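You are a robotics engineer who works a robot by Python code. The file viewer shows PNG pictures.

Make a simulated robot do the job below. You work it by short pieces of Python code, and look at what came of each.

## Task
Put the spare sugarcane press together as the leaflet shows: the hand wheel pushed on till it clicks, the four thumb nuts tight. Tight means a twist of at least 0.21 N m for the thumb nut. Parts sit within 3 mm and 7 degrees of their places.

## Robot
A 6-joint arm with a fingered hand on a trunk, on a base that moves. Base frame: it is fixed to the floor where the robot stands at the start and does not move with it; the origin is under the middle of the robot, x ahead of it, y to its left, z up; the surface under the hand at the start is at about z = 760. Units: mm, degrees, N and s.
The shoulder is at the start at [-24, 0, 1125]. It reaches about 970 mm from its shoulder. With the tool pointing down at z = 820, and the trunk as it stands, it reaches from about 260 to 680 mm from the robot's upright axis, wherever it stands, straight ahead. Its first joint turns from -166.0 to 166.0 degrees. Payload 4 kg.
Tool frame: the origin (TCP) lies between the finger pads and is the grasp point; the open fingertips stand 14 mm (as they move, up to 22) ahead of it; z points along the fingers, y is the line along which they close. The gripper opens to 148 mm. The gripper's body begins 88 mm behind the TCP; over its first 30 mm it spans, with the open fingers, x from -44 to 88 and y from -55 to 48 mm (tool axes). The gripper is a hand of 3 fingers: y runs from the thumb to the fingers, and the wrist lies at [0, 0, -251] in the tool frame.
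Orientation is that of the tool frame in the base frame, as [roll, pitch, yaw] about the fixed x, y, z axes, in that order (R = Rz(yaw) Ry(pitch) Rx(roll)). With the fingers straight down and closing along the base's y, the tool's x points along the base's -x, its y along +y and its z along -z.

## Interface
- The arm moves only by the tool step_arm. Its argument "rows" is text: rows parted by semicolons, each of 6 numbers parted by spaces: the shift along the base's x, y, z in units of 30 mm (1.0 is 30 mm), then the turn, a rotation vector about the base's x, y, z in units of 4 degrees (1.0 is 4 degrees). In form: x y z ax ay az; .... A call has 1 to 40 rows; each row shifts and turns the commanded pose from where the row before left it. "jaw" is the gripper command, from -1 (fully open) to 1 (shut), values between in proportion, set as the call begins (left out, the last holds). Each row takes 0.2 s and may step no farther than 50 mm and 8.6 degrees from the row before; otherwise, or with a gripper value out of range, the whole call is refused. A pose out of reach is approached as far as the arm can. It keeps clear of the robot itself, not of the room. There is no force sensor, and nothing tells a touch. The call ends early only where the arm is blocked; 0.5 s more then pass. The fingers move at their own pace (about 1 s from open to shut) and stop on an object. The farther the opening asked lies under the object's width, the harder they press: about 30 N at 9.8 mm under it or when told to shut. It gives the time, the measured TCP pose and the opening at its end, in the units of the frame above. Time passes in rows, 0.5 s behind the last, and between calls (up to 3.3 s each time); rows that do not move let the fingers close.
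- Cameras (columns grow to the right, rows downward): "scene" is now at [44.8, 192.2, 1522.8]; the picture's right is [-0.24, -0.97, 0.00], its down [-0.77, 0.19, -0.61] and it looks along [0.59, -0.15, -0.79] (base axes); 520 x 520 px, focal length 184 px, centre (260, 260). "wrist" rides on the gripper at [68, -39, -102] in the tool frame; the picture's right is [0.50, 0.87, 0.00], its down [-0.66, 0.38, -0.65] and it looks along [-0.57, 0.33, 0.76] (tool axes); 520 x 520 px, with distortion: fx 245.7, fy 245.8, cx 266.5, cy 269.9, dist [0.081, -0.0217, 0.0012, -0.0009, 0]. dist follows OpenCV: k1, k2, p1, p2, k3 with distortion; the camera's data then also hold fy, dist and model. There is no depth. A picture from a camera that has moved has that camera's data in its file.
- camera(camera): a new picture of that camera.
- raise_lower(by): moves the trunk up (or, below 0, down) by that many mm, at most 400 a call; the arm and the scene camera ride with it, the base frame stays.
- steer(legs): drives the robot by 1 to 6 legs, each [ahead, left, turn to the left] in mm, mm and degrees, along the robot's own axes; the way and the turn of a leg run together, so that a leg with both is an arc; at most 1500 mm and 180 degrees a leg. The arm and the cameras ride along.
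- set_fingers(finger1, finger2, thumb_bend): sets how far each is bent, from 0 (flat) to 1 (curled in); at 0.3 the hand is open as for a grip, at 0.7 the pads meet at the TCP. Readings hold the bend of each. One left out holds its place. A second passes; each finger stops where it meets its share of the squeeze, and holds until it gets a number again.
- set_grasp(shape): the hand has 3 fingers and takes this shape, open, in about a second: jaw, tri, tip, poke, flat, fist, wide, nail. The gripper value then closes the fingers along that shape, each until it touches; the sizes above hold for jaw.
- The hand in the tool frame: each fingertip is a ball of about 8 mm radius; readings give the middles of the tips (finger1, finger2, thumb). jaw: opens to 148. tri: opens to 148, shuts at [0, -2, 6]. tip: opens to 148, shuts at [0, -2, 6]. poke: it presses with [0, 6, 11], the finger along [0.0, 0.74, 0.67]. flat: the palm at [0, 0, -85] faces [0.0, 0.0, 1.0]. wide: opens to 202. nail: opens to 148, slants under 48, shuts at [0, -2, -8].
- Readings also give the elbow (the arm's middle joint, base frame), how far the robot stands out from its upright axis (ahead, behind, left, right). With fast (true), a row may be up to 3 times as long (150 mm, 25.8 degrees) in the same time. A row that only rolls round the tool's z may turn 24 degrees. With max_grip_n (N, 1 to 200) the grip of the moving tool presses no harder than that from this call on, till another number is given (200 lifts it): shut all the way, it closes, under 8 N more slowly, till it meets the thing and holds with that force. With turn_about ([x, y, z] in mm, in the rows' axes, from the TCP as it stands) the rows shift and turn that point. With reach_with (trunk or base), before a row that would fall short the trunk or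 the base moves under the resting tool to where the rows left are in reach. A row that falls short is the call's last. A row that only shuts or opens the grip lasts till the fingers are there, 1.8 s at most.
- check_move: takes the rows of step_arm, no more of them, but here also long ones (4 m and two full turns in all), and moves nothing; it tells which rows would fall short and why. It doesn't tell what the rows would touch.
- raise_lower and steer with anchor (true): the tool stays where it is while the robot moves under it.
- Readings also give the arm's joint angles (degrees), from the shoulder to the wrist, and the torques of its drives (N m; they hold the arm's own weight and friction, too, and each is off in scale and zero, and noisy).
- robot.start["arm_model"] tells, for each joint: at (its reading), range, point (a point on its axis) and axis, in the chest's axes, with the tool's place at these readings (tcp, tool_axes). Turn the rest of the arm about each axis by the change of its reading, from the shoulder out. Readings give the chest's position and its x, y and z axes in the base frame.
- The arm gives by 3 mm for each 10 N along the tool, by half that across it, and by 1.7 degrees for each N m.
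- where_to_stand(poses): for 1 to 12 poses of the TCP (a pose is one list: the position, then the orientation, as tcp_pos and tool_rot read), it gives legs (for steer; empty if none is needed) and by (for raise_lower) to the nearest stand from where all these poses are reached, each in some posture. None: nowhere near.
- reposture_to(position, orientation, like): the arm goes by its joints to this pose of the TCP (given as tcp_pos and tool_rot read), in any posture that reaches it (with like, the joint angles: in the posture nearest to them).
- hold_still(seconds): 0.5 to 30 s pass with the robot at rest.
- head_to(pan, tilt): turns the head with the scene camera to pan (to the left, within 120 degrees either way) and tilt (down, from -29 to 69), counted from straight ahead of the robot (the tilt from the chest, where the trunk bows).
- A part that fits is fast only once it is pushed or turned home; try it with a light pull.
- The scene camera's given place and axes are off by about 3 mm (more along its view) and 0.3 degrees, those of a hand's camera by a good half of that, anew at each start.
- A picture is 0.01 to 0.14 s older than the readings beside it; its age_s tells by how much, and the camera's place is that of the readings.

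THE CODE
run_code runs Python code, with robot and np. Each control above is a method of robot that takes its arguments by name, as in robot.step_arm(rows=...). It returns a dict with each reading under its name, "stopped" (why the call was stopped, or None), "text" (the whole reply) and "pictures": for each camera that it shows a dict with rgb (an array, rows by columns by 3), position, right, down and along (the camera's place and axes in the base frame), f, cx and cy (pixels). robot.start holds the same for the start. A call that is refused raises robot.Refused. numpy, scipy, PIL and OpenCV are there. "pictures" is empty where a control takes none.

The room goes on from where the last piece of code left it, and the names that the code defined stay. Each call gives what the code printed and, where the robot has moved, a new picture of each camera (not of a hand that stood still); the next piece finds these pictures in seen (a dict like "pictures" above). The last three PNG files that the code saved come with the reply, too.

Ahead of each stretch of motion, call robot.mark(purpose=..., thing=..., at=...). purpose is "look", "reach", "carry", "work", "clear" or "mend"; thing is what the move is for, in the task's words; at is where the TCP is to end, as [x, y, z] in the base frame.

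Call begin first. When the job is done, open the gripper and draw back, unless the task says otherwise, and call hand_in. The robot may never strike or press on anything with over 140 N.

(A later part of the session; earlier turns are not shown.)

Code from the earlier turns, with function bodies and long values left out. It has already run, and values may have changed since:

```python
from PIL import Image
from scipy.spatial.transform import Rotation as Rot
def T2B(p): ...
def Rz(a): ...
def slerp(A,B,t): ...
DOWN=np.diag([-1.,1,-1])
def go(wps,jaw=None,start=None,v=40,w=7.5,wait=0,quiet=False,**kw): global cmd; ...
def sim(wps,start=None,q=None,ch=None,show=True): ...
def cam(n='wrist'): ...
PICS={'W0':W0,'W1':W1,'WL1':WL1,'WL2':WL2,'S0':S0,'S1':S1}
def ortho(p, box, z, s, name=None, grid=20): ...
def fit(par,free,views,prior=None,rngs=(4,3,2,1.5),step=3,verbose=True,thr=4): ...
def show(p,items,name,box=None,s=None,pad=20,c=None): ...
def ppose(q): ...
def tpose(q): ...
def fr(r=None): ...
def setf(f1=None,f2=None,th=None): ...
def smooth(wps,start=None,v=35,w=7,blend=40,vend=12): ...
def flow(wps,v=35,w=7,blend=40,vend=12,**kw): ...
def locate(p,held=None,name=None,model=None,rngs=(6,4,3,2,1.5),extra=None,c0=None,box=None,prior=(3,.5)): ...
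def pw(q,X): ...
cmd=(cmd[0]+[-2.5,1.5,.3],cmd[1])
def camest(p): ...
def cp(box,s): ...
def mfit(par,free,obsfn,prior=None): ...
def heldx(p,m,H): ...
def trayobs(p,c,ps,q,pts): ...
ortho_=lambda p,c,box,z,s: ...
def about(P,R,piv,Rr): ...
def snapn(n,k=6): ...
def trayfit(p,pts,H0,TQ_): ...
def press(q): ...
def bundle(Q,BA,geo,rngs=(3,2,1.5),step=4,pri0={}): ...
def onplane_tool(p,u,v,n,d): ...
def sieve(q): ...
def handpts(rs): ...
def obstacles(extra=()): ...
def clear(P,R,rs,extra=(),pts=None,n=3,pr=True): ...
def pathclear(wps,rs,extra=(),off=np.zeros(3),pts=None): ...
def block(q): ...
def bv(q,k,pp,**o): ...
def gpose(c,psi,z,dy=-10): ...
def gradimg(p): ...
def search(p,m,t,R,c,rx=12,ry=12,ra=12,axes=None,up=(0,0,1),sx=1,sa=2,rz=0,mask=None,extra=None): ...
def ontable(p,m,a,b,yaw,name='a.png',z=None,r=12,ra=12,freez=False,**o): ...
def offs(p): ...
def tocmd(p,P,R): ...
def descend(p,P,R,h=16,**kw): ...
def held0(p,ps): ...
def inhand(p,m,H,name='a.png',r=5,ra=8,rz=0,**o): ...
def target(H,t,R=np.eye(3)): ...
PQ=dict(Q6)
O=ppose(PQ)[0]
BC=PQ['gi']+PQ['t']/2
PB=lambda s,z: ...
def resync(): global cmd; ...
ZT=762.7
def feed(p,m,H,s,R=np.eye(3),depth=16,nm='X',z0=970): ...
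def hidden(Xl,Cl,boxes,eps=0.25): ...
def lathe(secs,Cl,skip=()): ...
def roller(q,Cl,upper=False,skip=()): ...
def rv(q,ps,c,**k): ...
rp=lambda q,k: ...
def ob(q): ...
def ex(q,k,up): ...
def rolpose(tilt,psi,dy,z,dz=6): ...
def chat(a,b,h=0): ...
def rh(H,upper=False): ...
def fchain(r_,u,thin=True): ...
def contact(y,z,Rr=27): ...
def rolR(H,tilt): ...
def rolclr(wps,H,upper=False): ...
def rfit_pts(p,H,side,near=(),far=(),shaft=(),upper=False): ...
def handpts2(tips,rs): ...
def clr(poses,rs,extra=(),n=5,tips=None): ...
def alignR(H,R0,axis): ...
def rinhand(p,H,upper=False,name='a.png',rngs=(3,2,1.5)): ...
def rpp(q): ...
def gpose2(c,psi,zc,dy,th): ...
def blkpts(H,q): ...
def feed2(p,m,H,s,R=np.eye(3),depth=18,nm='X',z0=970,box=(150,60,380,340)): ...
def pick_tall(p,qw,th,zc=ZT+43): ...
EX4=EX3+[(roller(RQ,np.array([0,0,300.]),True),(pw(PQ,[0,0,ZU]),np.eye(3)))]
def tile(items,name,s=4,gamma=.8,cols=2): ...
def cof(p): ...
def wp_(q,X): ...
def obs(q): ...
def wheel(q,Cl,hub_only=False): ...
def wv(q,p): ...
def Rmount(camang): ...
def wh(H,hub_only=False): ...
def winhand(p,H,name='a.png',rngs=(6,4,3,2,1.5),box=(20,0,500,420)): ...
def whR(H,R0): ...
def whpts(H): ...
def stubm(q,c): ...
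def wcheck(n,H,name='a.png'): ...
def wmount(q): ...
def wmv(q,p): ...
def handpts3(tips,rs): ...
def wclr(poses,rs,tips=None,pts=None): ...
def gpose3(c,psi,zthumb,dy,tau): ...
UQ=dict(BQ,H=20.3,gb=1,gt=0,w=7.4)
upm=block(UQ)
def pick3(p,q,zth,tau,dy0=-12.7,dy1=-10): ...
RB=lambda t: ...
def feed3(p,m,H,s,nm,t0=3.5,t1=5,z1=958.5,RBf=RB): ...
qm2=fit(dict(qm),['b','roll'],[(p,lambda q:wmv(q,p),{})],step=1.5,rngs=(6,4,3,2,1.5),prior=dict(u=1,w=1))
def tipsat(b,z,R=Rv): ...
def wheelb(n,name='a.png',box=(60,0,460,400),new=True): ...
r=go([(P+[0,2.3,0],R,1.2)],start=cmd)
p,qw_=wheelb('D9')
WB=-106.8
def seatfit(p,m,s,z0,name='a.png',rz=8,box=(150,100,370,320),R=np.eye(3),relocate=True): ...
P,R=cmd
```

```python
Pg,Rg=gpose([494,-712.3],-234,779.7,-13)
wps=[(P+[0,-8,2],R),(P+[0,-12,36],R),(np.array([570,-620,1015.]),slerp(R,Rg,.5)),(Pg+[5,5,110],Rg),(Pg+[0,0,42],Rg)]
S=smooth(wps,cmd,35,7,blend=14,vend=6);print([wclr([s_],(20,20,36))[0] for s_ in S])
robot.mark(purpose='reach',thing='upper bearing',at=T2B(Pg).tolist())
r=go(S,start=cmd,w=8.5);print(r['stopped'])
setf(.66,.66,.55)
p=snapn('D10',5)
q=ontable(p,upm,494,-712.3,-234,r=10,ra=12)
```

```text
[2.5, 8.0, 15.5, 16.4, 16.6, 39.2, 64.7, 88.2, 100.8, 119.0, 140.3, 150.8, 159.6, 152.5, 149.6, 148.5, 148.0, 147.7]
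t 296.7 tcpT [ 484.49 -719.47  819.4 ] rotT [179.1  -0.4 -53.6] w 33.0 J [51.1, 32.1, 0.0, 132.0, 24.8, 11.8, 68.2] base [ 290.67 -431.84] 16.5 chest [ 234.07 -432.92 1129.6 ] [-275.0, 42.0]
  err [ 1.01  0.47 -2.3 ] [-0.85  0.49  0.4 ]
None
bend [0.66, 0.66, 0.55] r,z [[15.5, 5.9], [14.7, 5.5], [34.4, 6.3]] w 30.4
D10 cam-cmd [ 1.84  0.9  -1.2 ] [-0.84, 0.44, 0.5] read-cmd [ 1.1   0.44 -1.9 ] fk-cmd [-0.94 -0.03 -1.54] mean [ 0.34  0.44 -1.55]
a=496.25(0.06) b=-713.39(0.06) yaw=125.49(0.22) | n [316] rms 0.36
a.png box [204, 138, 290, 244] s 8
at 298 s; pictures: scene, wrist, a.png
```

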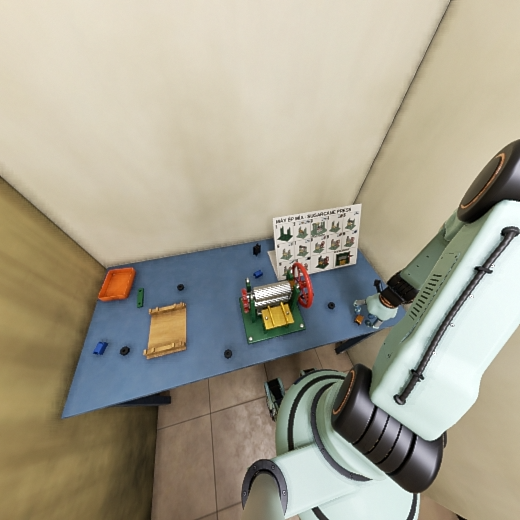

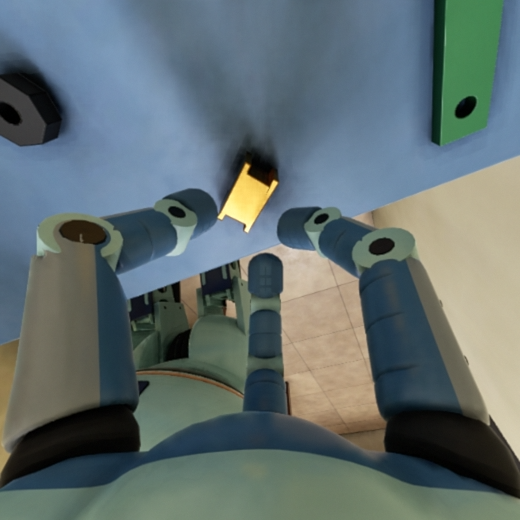

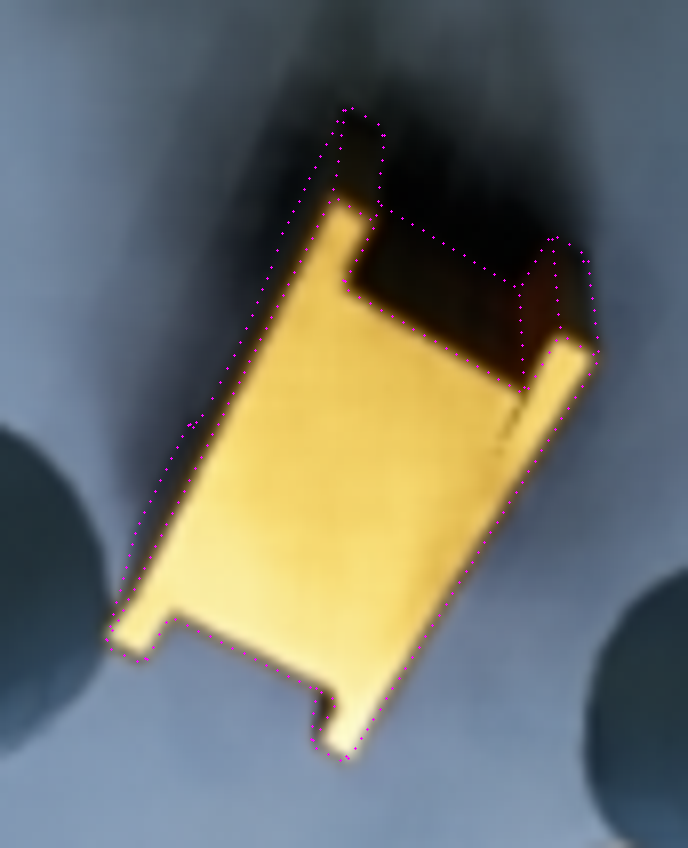

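```python
import inspect
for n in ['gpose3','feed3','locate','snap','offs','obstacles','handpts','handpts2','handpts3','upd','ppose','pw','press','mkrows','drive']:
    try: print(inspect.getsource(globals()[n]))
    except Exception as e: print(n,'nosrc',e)
print(PQ); print(EX4 if not hasattr(EX4,'__len__') else len(EX4))
Image.fromarray(PICS['D10']['rgb']).resize((1040,1040),Image.BICUBIC).save('a.png')
```

```text
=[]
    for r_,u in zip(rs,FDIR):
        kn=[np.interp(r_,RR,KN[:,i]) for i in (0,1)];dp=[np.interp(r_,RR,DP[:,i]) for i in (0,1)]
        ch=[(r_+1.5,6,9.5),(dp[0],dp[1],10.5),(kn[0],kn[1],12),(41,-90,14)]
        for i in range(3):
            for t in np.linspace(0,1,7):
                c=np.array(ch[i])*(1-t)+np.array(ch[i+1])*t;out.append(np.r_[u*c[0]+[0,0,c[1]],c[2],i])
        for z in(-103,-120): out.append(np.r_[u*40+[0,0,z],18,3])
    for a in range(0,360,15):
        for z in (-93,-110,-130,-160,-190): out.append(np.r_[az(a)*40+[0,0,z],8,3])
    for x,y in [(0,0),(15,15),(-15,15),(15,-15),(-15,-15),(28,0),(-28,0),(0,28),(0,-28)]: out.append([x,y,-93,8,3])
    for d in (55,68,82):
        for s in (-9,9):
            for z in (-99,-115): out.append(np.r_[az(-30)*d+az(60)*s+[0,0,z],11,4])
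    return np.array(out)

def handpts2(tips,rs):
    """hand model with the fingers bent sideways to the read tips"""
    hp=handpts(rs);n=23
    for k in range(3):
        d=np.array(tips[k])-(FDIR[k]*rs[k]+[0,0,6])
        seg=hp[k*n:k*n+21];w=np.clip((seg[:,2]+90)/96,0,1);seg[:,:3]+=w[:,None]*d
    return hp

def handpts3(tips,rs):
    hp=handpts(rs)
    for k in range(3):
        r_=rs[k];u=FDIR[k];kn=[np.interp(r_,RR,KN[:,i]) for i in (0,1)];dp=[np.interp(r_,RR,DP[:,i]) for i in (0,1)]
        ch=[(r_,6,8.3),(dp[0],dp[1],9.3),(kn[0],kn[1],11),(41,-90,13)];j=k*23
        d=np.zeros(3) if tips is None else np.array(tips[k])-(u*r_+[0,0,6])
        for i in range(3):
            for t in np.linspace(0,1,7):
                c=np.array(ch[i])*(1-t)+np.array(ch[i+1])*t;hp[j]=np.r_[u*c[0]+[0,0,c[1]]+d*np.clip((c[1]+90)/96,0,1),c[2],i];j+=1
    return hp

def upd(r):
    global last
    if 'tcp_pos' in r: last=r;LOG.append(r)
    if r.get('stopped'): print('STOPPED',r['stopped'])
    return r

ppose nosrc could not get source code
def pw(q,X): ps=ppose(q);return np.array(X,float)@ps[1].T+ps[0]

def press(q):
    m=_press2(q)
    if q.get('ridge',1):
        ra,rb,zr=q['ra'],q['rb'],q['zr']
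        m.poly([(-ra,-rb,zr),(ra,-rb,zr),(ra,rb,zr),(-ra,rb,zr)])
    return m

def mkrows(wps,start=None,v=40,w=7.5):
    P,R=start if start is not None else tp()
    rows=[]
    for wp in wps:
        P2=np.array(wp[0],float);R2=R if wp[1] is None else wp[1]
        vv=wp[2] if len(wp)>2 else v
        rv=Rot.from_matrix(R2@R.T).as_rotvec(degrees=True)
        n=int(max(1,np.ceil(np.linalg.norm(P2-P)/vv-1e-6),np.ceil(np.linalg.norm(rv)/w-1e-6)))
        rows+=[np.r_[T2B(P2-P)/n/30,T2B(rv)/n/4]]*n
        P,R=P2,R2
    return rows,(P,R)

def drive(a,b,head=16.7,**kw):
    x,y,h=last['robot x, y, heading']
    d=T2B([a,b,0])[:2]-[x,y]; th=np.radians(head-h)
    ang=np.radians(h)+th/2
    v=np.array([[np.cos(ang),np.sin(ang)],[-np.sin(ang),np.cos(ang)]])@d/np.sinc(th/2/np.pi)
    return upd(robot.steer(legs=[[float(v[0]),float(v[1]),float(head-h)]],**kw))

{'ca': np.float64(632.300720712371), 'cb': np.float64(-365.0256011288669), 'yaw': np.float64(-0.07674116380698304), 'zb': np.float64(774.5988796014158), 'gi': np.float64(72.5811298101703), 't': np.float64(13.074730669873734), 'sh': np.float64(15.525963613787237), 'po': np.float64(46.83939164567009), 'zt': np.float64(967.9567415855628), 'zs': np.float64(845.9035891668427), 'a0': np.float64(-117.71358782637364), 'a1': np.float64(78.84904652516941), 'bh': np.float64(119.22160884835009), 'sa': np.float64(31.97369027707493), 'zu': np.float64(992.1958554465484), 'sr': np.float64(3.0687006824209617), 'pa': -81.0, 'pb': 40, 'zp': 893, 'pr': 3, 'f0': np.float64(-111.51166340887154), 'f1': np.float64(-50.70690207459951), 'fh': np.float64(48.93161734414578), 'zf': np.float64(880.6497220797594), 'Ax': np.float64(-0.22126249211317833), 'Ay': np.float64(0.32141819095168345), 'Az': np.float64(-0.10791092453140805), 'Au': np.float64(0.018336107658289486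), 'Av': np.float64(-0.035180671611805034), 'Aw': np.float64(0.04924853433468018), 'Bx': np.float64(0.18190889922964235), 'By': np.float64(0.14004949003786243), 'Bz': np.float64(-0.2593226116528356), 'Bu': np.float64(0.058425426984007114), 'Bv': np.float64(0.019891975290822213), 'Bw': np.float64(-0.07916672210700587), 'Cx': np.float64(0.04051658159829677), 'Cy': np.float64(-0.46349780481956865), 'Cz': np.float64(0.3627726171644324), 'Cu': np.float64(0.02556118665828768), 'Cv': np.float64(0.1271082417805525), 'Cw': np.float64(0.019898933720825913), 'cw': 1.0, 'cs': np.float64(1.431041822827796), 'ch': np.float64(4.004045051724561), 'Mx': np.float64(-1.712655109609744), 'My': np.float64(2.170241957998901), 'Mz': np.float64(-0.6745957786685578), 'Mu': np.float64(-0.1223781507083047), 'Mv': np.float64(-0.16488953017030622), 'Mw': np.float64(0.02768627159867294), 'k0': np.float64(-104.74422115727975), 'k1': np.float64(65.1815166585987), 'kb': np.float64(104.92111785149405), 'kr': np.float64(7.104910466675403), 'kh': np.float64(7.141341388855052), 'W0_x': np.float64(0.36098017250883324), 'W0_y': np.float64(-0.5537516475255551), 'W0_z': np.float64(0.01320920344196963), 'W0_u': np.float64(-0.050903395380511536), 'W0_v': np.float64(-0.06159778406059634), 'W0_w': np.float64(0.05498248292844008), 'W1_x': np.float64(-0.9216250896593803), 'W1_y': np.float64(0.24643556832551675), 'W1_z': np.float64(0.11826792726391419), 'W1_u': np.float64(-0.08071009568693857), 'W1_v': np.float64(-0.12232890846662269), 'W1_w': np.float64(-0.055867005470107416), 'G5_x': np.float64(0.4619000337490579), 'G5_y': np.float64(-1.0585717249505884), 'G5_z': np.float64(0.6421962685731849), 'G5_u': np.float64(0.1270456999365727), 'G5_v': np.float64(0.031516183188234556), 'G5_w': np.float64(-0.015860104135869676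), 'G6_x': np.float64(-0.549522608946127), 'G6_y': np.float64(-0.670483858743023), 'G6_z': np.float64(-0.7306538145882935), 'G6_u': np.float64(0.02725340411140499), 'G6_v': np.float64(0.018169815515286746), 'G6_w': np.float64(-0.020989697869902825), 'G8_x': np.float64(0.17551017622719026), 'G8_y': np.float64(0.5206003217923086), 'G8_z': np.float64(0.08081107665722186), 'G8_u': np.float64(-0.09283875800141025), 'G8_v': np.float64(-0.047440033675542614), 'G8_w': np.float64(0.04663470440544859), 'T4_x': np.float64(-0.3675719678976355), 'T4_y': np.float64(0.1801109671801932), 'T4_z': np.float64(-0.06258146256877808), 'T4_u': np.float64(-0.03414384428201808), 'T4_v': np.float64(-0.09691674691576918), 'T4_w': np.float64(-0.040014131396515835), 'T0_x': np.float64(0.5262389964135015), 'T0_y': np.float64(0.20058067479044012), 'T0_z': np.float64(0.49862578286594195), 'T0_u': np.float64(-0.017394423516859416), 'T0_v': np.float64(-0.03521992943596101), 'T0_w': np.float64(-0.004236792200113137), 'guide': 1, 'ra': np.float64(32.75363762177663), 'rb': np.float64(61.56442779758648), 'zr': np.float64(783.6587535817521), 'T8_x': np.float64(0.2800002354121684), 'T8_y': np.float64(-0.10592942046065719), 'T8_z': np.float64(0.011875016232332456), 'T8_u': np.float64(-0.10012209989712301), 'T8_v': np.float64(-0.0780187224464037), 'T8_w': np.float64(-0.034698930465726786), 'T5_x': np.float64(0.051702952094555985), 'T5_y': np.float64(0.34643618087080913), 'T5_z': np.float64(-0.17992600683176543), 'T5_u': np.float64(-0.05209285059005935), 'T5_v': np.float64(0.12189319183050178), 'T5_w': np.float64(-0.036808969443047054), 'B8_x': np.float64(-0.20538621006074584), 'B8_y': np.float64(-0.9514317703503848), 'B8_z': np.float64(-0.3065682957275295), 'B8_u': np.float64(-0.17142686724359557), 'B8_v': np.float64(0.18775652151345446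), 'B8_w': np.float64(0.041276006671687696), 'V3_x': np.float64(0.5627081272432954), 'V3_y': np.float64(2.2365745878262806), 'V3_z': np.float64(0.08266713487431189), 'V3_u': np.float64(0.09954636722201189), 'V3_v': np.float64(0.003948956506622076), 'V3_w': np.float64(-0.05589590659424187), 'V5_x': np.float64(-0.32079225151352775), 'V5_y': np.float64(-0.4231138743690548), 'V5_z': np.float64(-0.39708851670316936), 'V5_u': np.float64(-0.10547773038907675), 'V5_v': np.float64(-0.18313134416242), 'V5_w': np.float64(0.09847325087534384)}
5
at 298 s; pictures: a.png
```

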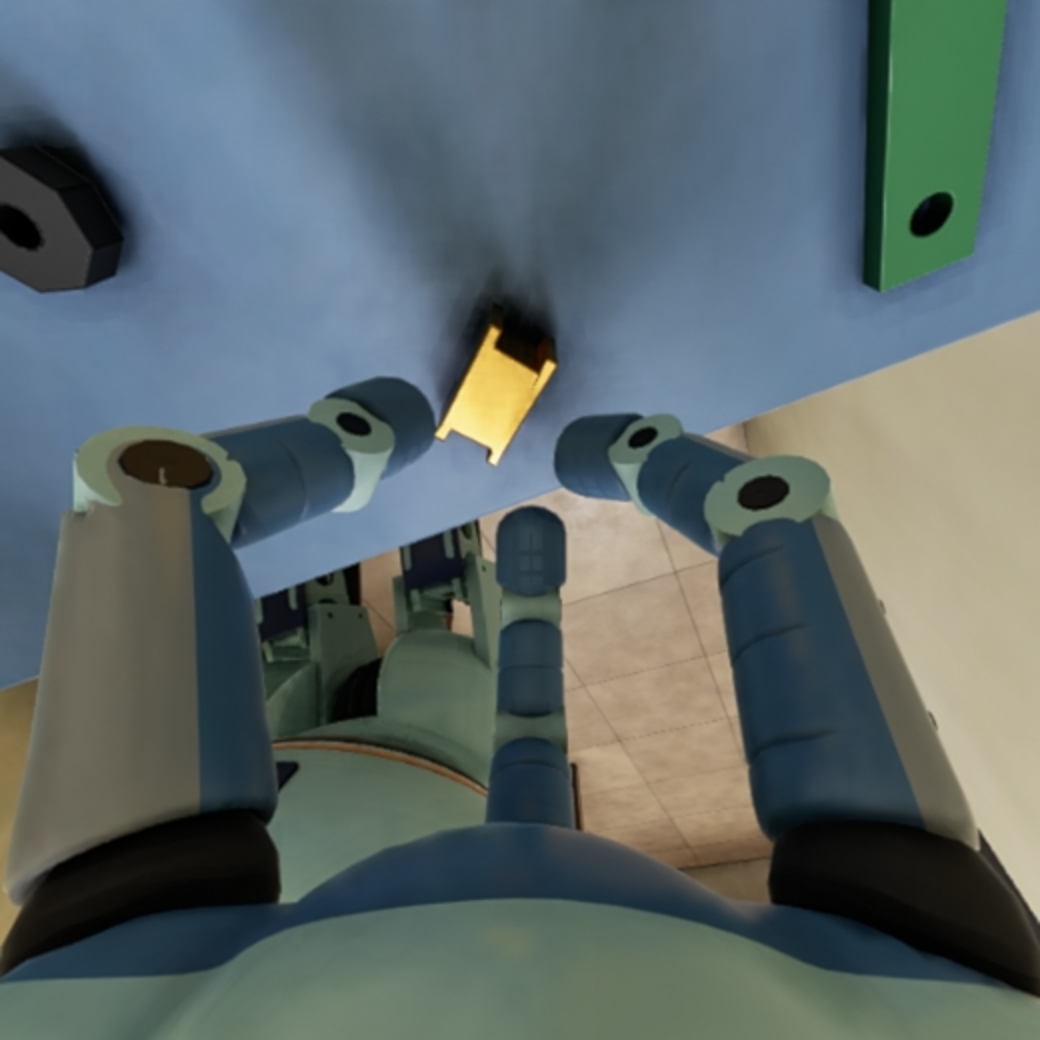

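```python
print(p is PICS['D10'])
Pg,Rg=tocmd(p,*gpose3([q['a'],q['b']],q['yaw'],ZT+12.5,-12.7,0));print(Pg,cmd[0],Rot.from_matrix(Rg@cmd[1].T).as_rotvec(degrees=True))
robot.mark(purpose='reach',thing='upper bearing',at=T2B(Pg).tolist())
pick3(p,q,ZT+12.5,0)
p=snapn('D11');H0=held0(p,tpose(q));print(H0[0]);H=inhand(p,upm,(H0[0]+[0,3,0],H0[1]))
```

```text
True
[ 485.57 -721.2   782.75] [ 483.48 -719.94  821.7 ] [ 0.59 -0.3  -0.86]
t 299.1 tcpT [ 487.81 -717.44  783.  ] rotT [179.4  -0.1 -54.5] w 30.4 J [50.1, 38.5, 0.0, 129.9, 38.4, 8.4, 56.3] base [ 290.67 -431.84] 16.5 chest [ 234.1  -432.83 1129.6 ] [-275.0, 42.0]
  err [0.04 2.2  0.25] [-1.01  0.74  0.36]
None [[13.2, 8.1, 5.9], [-12.4, 7.9, 5.5], [-0.3, -34.4, 6.3]]
bend [0.65, 0.65, 0.63] r,z [[17.0, 5.7], [16.9, 6.8], [22.7, 7.0]] w 21.1
[[14.0, 9.6, 5.7], [-13.4, 10.3, 6.8], [0.2, -22.7, 7.0]]
D11 cam-cmd [2.14 2.09 0.61] [-0.95, 0.6, 0.42] read-cmd [0.01 2.1  0.45] fk-cmd [-0.15  0.47 -0.1 ] mean [0.33 1.56 0.32]
[ 0.9  -9.4  20.35]
x=-0.18(0.56) y=-7.35(0.30) z=21.37(0.66) u=1.58(0.56) v=1.27(0.59) w=2.48(0.34) | n [108] rms 0.24
a.png box [197, 164, 310, 294] s 8
H [-0.18 -7.35 21.37] [1.7  1.3  0.43]
at 300 s; pictures: scene, wrist, a.png
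```

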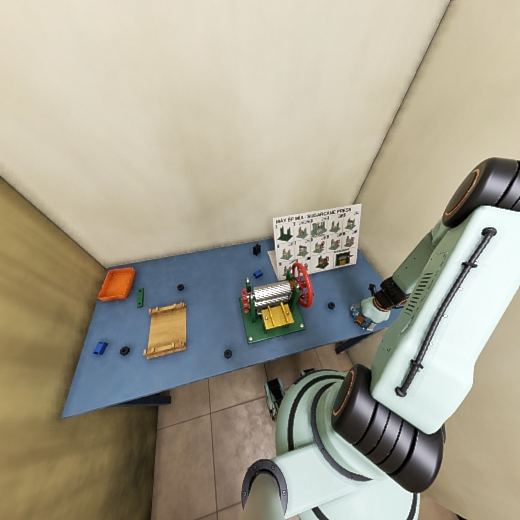

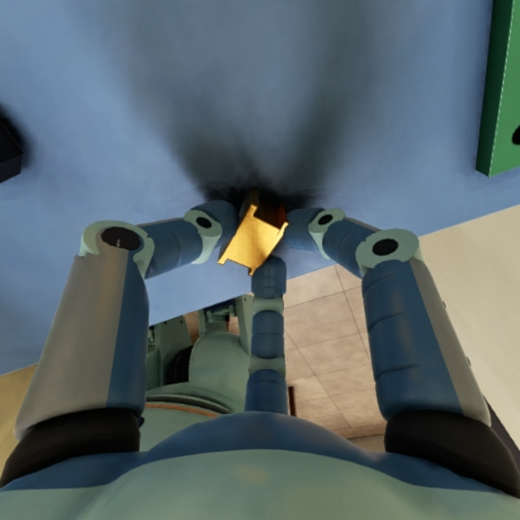

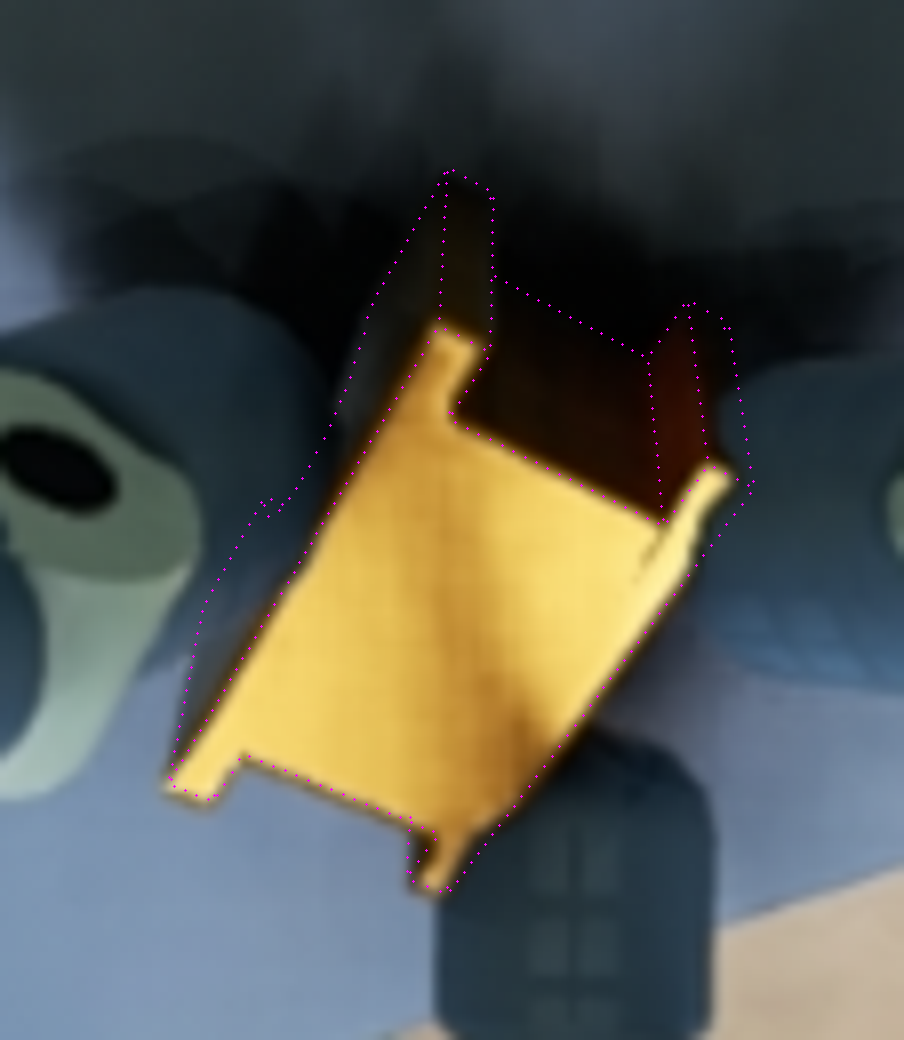

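```python
Pt,Rt=target(H,(0,BC,977),Rz(180));print(Pt,Rot.from_matrix(Rt@DOWN).as_euler('xyz',degrees=True))
wps=[(cmd[0]+[0,0,45],cmd[1]),(np.array([520,-585,1030.]),slerp(cmd[1],Rt,.4)),(np.array([590,-420,1062.]),slerp(cmd[1],Rt,.8)),(Pt+[0,0,45],Rt),(Pt,Rt)]
sim(wps,start=cmd)
S=smooth(wps,cmd,40,7,50,10);rs=fr()[:,0]
print(len(S),clr(S,rs),wclr(S,rs),wclr(S,rs,pts=blkpts(H,UQ)))
Pe,Re=target(H,(0,BC,958),Rz(180));print(clr([(Pe,Re)],rs))
```

```text
[ 633.12 -292.62  998.57] [   1.7    -1.31 -179.67]
[ 487.77 -719.64  827.75] [ 51.64  31.21 131.12  26.7   14.72  67.24] 
[ 520. -585. 1030.] [ 32.42  -7.62 136.66   5.14  45.08  86.66] 
[ 590. -420. 1062.] [ -3.66  -7.44 128.75  -1.95  52.36 105.27] 
[ 633.12 -292.62 1043.57] [-23.2    4.55 117.98  -5.11  52.45 115.64] 
[ 633.12 -292.62  998.57] [-22.85   8.86 120.99  -5.67  45.14 116.18] 
21 [('stud/tip', 6.7), ('post/tip', 16.8), ('stud/mid', 17.3), ('upgear/tip', 25.1), ('uproll/tip', 29.7)] (39.6, 'tip', [-56.0, -126.0, 1045.0]) (28.9, 'tip', [-47.0, -113.0, 1029.0])
[('post/tip', 1.5), ('stud/tip', 5.9), ('upgear/tip', 6.1), ('stud/mid', 7.6), ('uproll/tip', 10.7)]
at 300 s; pictures: none, as the robot has not moved
```

```python
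robot.mark(purpose='carry',thing='upper bearing',at=T2B(Pe).tolist())
r=flow(wps,v=40,w=7,blend=50,vend=10)
p=snapn('D12',4);H=inhand(p,upm,H,'b.png',r=3,ra=4,rz=3)
locate(p,(upm,H),'a.png',rngs=(6,4,3,2,1.5),prior=(1.5,.25),extra=EX4)
```

```text
t 305.1 tcpT [ 633.2  -291.66  998.5 ] rotT [177.2   1.    0.4] w 20.4 J [-23.6, 9.0, 0.0, 121.1, -7.3, 45.2, 118.1] base [ 290.76 -431.87] 16.5 chest [ 234.07 -432.92 1129.6 ] [-275.0, 42.0]
  err [ 0.07  0.96 -0.07] [-1.1  -0.31  0.09]
D12 cam-cmd [ 1.32  1.37 -0.82] [-1.06, -0.35, 0.24] read-cmd [ 0.07  0.96 -0.07] fk-cmd [-0.94 -0.05 -1.04] mean [-0.18  0.76 -0.64]
x=0.15(0.26) y=-7.79(0.16) z=20.99(0.49) u=1.04(0.39) v=-0.37(0.33) w=-0.10(0.26) | n [152] rms 0.29
b.png box [197, 164, 310, 294] s 8
H [ 0.15 -7.79 20.99] [2.74 0.92 0.34]
Ax=1.49(0.18) Ay=-1.15(0.14) Az=2.00(0.15) Au=0.54(0.03) Av=0.54(0.04) Aw=-0.10(0.04) | n [431] rms 0.34
tool [ 634.91 -291.34 1000.  ] tool-cmd [1.79, 1.28, 1.43] [-0.52, 0.19, 0.14]
held rel press [2.05, 80.65, 978.72] [-0.52, -0.57, -179.79]
a.png box [169, 0, 510, 364] s 3.3
at 305 s; pictures: scene, wrist, b.png, a.png
```

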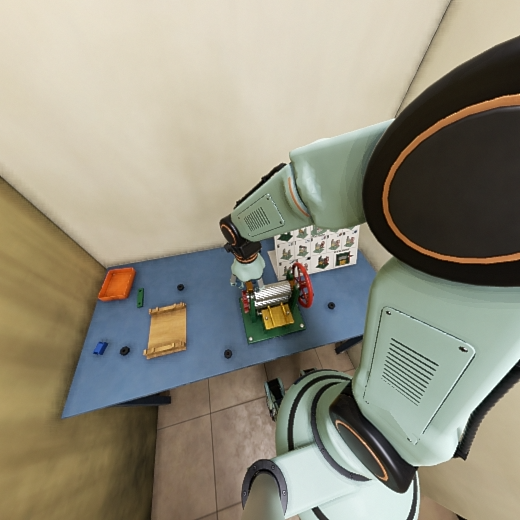

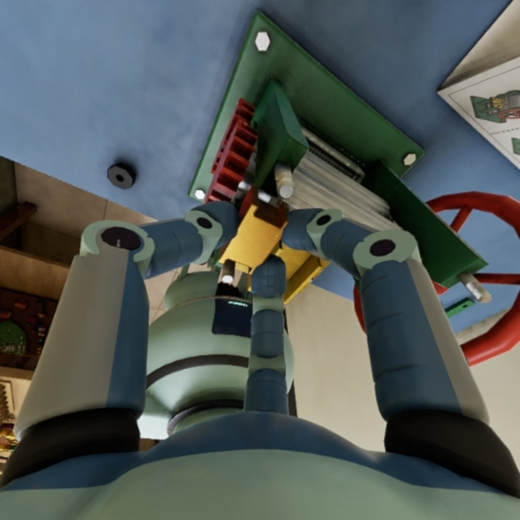

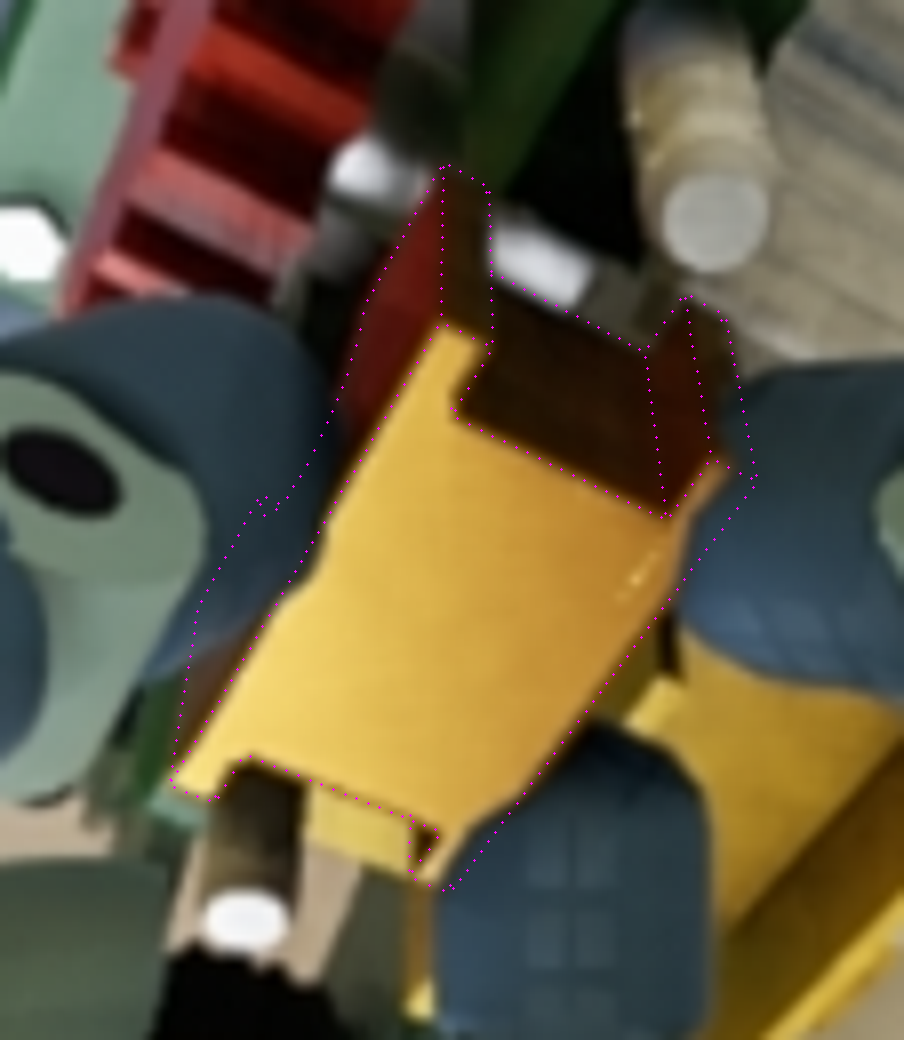

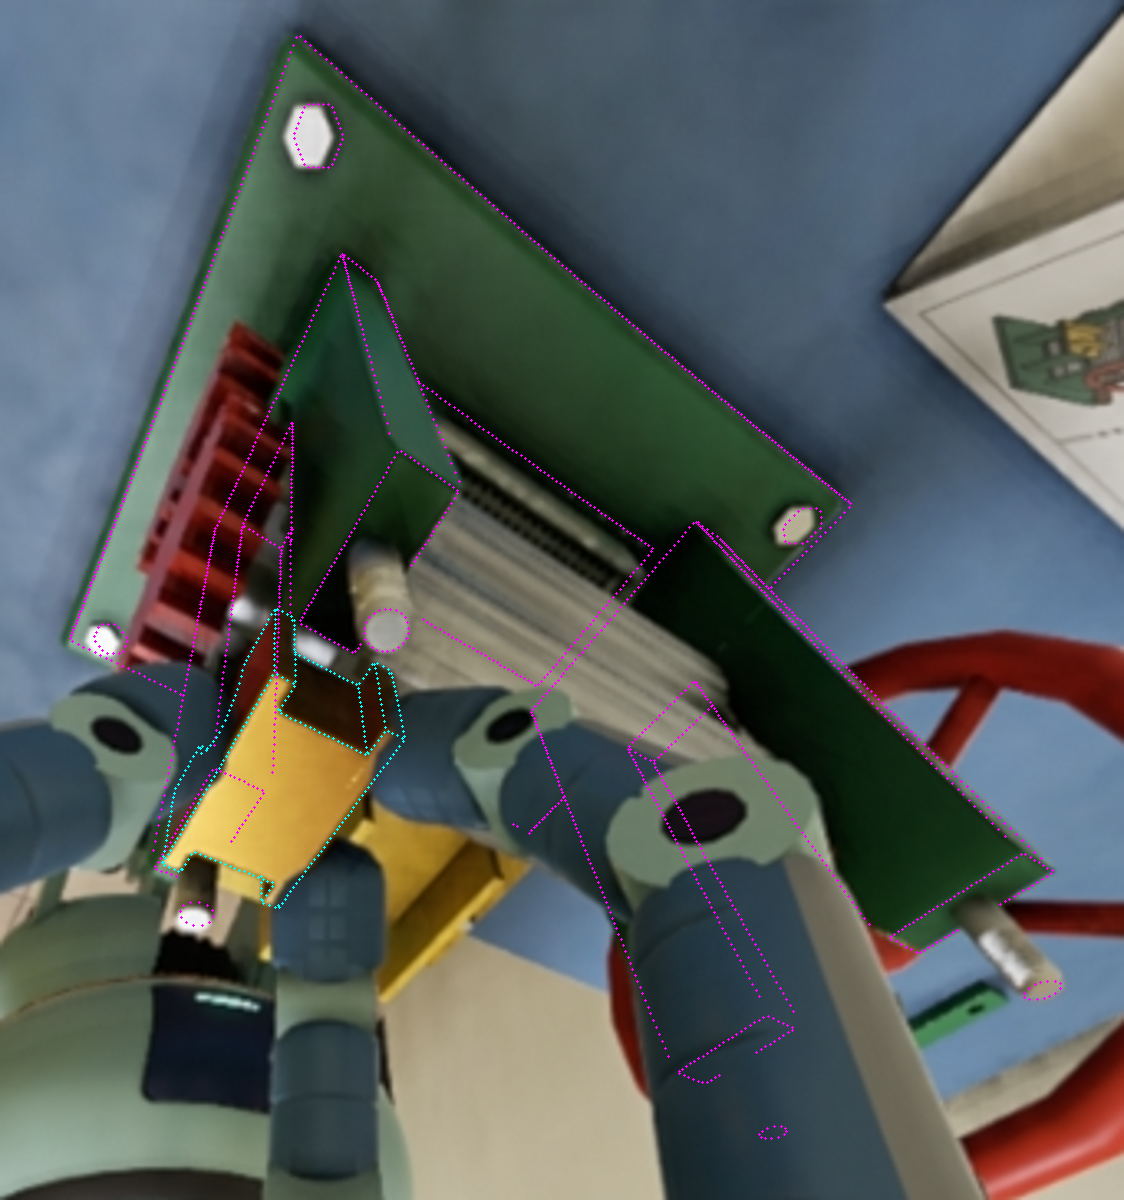

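```python
p,H=feed3(p,upm,H,1,'D13',t0=0,t1=0,z1=958)
```

```text
corr [-2.28 -1.34 -8.16] [  0.    0.  -12.5]
t 306.9 tcpT [ 630.79 -293.75  977.3 ] rotT [177.1   0.    0.3] w 20.6 J [-23.6, 10.5, 0.0, 123.3, -8.7, 40.8, 119.5] base [ 290.69 -431.74] 16.6 chest [ 234.21 -432.44 1129.6 ] [-275.0, 42.0]
  err [-0.04  0.2  -0.61] [-0.68 -0.74  0.2 ]
D13 cam-cmd [2.34 1.07 0.36] [-0.49, -0.65, 0.4] read-cmd [-0.04  0.2  -0.61] fk-cmd [-0.52 -0.32 -0.75] mean [ 0.26  0.32 -0.33]
[[12.6, 9.4, 6.6], [-14.5, 10.4, 6.5], [-0.1, -23.3, 6.5]]
x=1.52(0.33) y=-8.69(0.18) z=19.37(0.50) u=1.04(0.42) v=0.57(0.40) w=0.20(0.28) | n [136] rms 0.27
H [ 1.52 -8.69 19.37] [3.79 1.5  0.54]
Ax=0.34(0.17) Ay=0.04(0.14) Az=0.83(0.14) Au=0.27(0.03) Av=0.43(0.03) Aw=-0.08(0.03) | n [438] rms 0.34
tool [ 632.71 -292.29  979.4 ] tool-cmd [1.87, 1.67, 1.49] [-0.22, -0.22, 0.32]
held rel press [1.58, 80.61, 959.66] [-1.35, 0.98, 179.97]
a.png box [100, 60, 400, 360] s 4.0
at 307 s; pictures: scene, wrist, a.png
```

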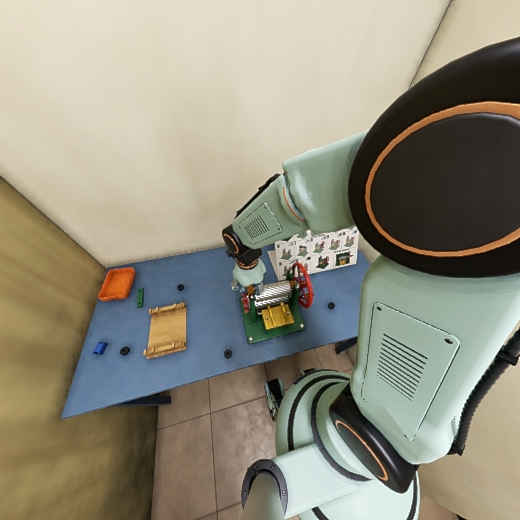

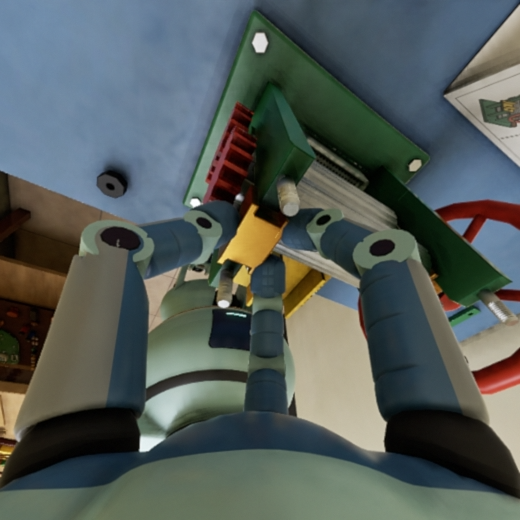

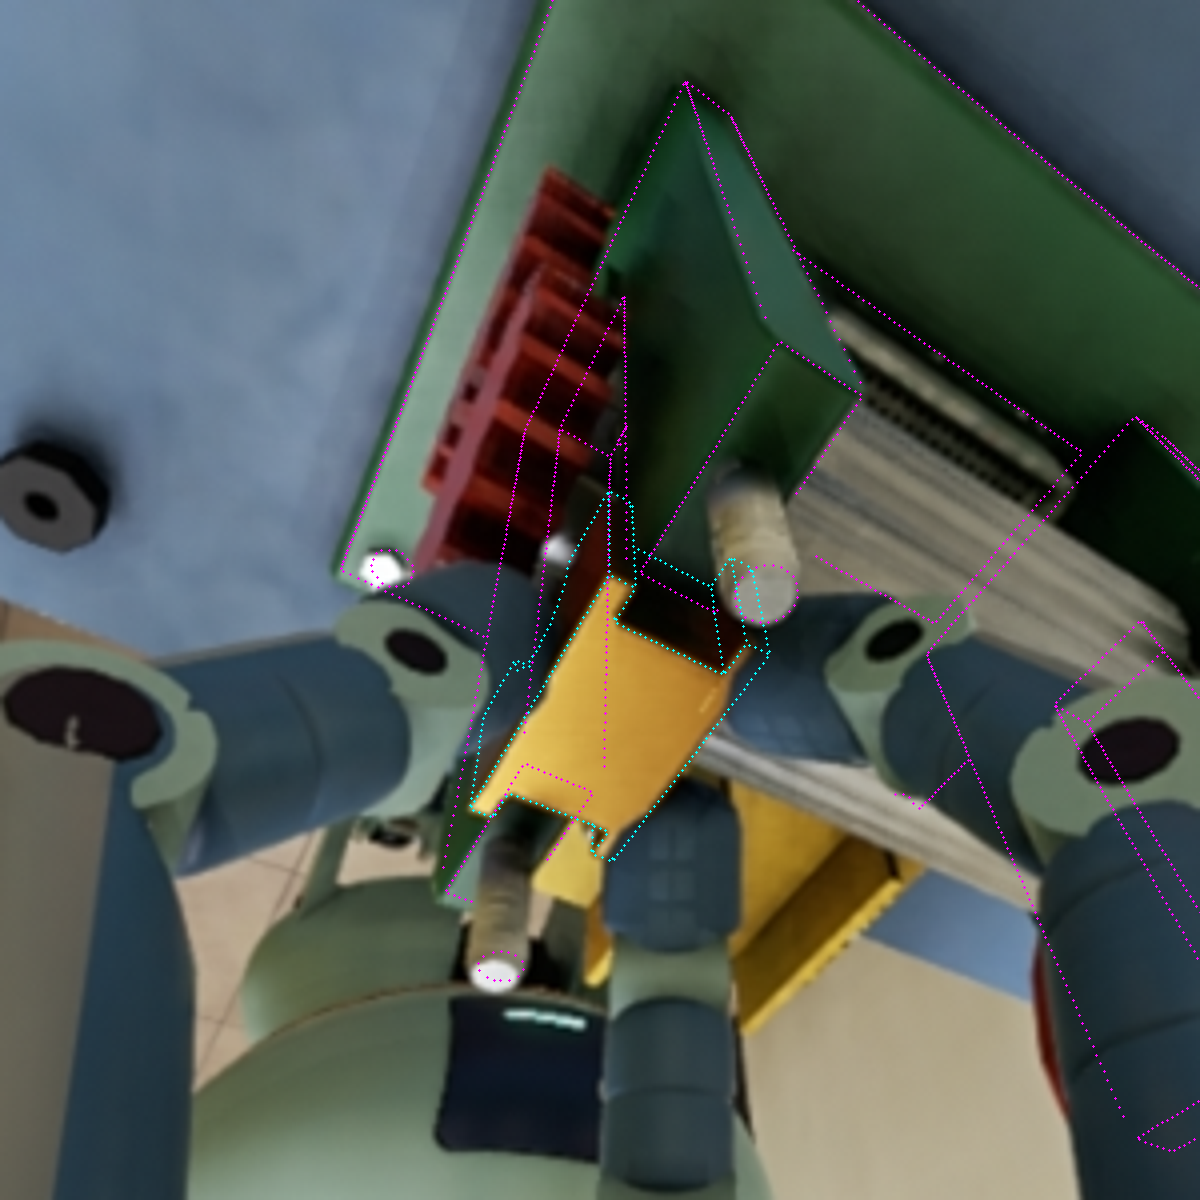

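```python
robot.mark(purpose='clear',thing='upper bearing',at=T2B(cmd[0]).tolist())
r=setf(.62,.62,.55)
p=snapn('D14',4);seatfit(p,upm,1,925)
```

```text
bend [0.62, 0.62, 0.55] r,z [[22.5, 5.2], [22.3, 6.5], [35.2, 5.8]] w 36.8
D14 cam-cmd [1.99 0.76 0.15] [-0.57, -0.63, 0.44] read-cmd [-0.45 -0.09 -0.81] fk-cmd [-0.3  -1.18 -0.64] mean [ 0.08 -0.17 -0.43]
Ax=0.86(0.12) Ay=1.39(0.11) Az=-1.12(0.11) Au=-0.48(0.03) Av=0.06(0.03) Aw=0.10(0.03) | n [503] rms 0.34
tool [ 631.75 -293.7   976.79] tool-cmd [0.91, 0.26, -1.13] [-0.88, -0.38, 0.42]
a=631.72(0.24) b=-286.27(0.13) z=922.77(0.57) | n [176] rms 0.28
rel [ -0.58  78.76 922.77]
a.png box [150, 100, 370, 320] s 5
at 308 s; pictures: scene, wrist, a.png
```

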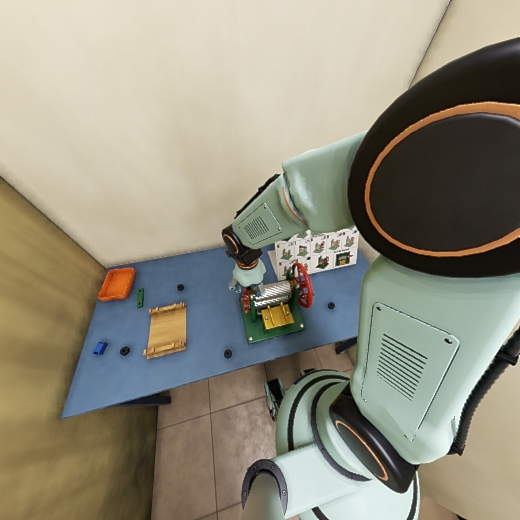

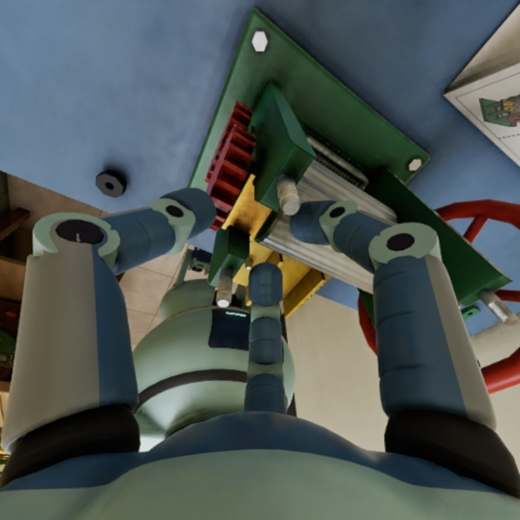

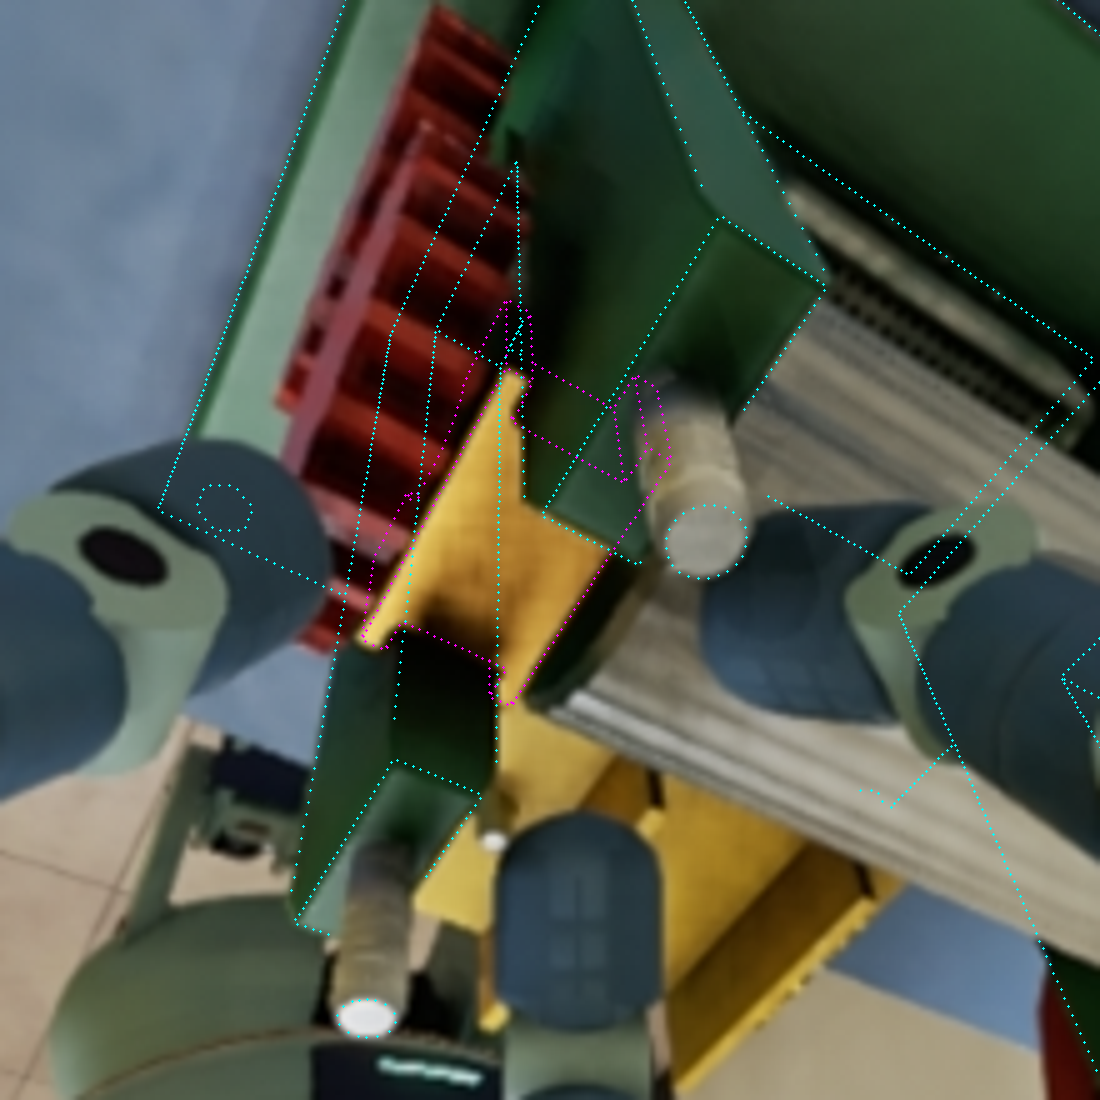

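```python
tips=np.array(PICS['D11']['rd']['fingertips']);rs=np.linalg.norm(tips[:,:2],axis=1)
def Hfor(tau,zth,dy=-7.5):
    P,R=gpose3([0,0],0,zth,dy,tau);return R.T@(np.zeros(3)-P),R.T
for tau,zth in ((10,15),(13,13),(15,12.5),(17,11.5)):
  Hh=Hfor(tau,zth)
  for t1 in (0,3,5):
    for z1 in (962,959):
        P,R=target(Hh,(0,-BC,z1),RB(t1))
        print(tau,zth,t1,z1,[ (P+R@t-O).round(1).tolist() for t in tips[[0,2]]],wclr([(P,R)],rs,tips)[:2],clr([(P,R)],rs,n=2,tips=tips))
# earlier contact states for reference
for k in ['D4','D5','D6','D7','D8','D9']:
    if k in PICS and 'loc' in PICS[k]:
        pp=PICS[k];tt=np.array(pp['rd']['fingertips']);rr=np.linalg.norm(tt[:,:2],axis=1);P,R=pp['loc']
        print(k,(P-O).round(1),np.degrees(np.arccos(-R[2,2])).round(1),tt.tolist(),wclr([(P,R)],rr,tt)[:2],clr([(P,R)],rr,n=2,tips=tt))
ps=cam('scene');ortho(ps,(700,900,-470,-260),ZT+20,4,'a.png')
```

```text
10 15 0 962 [[13.9, -96.0, 983.0], [0.1, -64.4, 976.1]] (-1.9, 'tip') [('stud/tip', 6.6), ('post/tip', 9.0)]
10 15 0 959 [[13.9, -96.0, 980.0], [0.1, -64.4, 973.1]] (-2.4, 'tip') [('stud/tip', 6.2), ('post/tip', 6.8)]
10 15 3 962 [[13.9, -94.8, 983.8], [0.1, -63.6, 975.3]] (0.2, 'tip') [('stud/tip', 5.2), ('stud/mid', 9.0)]
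10 15 3 959 [[13.9, -94.8, 980.8], [0.1, -63.6, 972.3]] (-0.0, 'tip') [('stud/tip', 4.6), ('post/tip', 6.7)]
10 15 5 962 [[13.9, -94.1, 984.3], [0.1, -63.2, 974.7]] (1.7, 'tip') [('stud/tip', 4.3), ('stud/mid', 8.3)]
10 15 5 959 [[13.9, -94.1, 981.3], [0.1, -63.2, 971.7]] (1.5, 'tip') [('stud/tip', 3.6), ('stud/mid', 6.3)]
13 13 0 962 [[13.9, -95.8, 982.7], [0.1, -64.6, 974.1]] (-0.8, 'tip') [('stud/tip', 5.9), ('post/tip', 8.8)]
13 13 0 959 [[13.9, -95.8, 979.7], [0.1, -64.6, 971.1]] (-1.2, 'tip') [('stud/tip', 5.3), ('post/tip', 6.6)]
13 13 3 962 [[13.9, -94.7, 983.5], [0.1, -64.0, 973.4]] (1.3, 'tip') [('stud/tip', 4.5), ('stud/mid', 7.9)]
13 13 3 959 [[13.9, -94.7, 980.5], [0.1, -64.0, 970.4]] (1.2, 'tip') [('stud/tip', 3.7), ('stud/mid', 5.9)]
13 13 5 962 [[13.9, -93.9, 984.0], [0.1, -63.6, 972.8]] (2.7, 'tip') [('stud/tip', 3.6), ('stud/mid', 7.3)]
13 13 5 959 [[13.9, -93.9, 981.0], [0.1, -63.6, 969.8]] (2.5, 'tip') [('stud/tip', 2.7), ('stud/mid', 5.1)]
15 12.5 0 962 [[13.9, -95.7, 983.3], [0.1, -64.8, 973.7]] (-0.0, 'tip') [('stud/tip', 5.5), ('stud/mid', 8.7)]
15 12.5 0 959 [[13.9, -95.7, 980.3], [0.1, -64.8, 970.7]] (-0.2, 'tip') [('stud/tip', 4.8), ('stud/mid', 6.8)]
15 12.5 3 962 [[13.9, -94.5, 984.1], [0.1, -64.2, 972.9]] (2.1, 'tip') [('stud/tip', 4.2), ('stud/mid', 7.8)]
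15 12.5 3 959 [[13.9, -94.5, 981.1], [0.1, -64.2, 969.9]] (1.9, 'tip') [('stud/tip', 3.3), ('stud/mid', 5.6)]
15 12.5 5 962 [[13.9, -93.7, 984.7], [0.1, -63.8, 972.4]] (3.4, 'tip') [('stud/tip', 3.3), ('stud/mid', 7.2)]
15 12.5 5 959 [[13.9, -93.7, 981.7], [0.1, -63.8, 969.4]] (3.4, 'tip') [('stud/tip', 2.3), ('stud/mid', 4.9)]
17 11.5 0 962 [[13.9, -95.5, 983.5], [0.1, -65.0, 972.8]] (0.8, 'tip') [('stud/tip', 5.0), ('stud/mid', 8.2)]
17 11.5 0 959 [[13.9, -95.5, 980.5], [0.1, -65.0, 969.8]] (0.7, 'tip') [('stud/tip', 4.2), ('stud/mid', 6.2)]
17 11.5 3 962 [[13.9, -94.4, 984.3], [0.1, -64.4, 972.0]] (2.8, 'tip') [('stud/tip', 3.7), ('stud/mid', 7.3)]
17 11.5 3 959 [[13.9, -94.4, 981.3], [0.1, -64.4, 969.0]] (2.7, 'tip') [('stud/tip', 2.7), ('stud/mid', 5.1)]
17 11.5 5 962 [[13.9, -93.6, 984.8], [0.1, -64.1, 971.5]] (4.1, 'tip') [('stud/tip', 2.9), ('stud/mid', 6.8)]
17 11.5 5 959 [[13.9, -93.6, 981.8], [0.1, -64.1, 968.5]] (4.1, 'tip') [('stud/tip', 1.8), ('stud/mid', 4.4)]
D4 [  0.1 -83.3 979.8] 12.9 [[14.3, 10.6, 7.2], [-12.9, 9.9, 5.8], [0.3, -22.5, 6.9]] (0.4, 'mid') [('post/tip', 3.0), ('stud/tip', 3.6)]
D5 [ -0.5 -83.8 975.9] 13.1 [[16.1, 10.6, 5.0], [-12.7, 9.7, 3.8], [0.2, -36.4, 6.7]] (-0.0, 'mid') [('uproll/tip', -1.9), ('post/tip', 1.7)]
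D6 [ -0.9 -84.9 977.6] 19.6 [[11.6, 12.1, 5.9], [-17.5, 10.9, 4.6], [-0.7, -36.0, 7.5]] (0.2, 'tip') [('uproll/tip', -4.8), ('stud/tip', 3.6)]
D7 [  -0.8 -126.7 1008.4] 4.8 [[18.1, 10.4, 6.5], [-18.4, 11.0, 6.5], [-0.4, -35.0, 5.6]] (6.2, 'tip') [('stud/tip', 19.1), ('post/tip', 25.7)]
D8 [   0.  -118.2 1007.8] 5.0 [[18.2, 10.4, 6.2], [-18.3, 11.8, 5.9], [-0.4, -35.0, 5.6]] (-0.8, 'tip') [('stud/tip', 18.8), ('post/tip', 25.0)]
D9 [  -0.3 -117.1 1007.1] 5.2 [[18.2, 10.4, 6.2], [-18.3, 11.8, 5.9], [-0.4, -35.0, 5.6]] (-2.0, 'tip') [('stud/tip', 18.2), ('post/tip', 24.2)]
at 308 s; pictures: a.png
```

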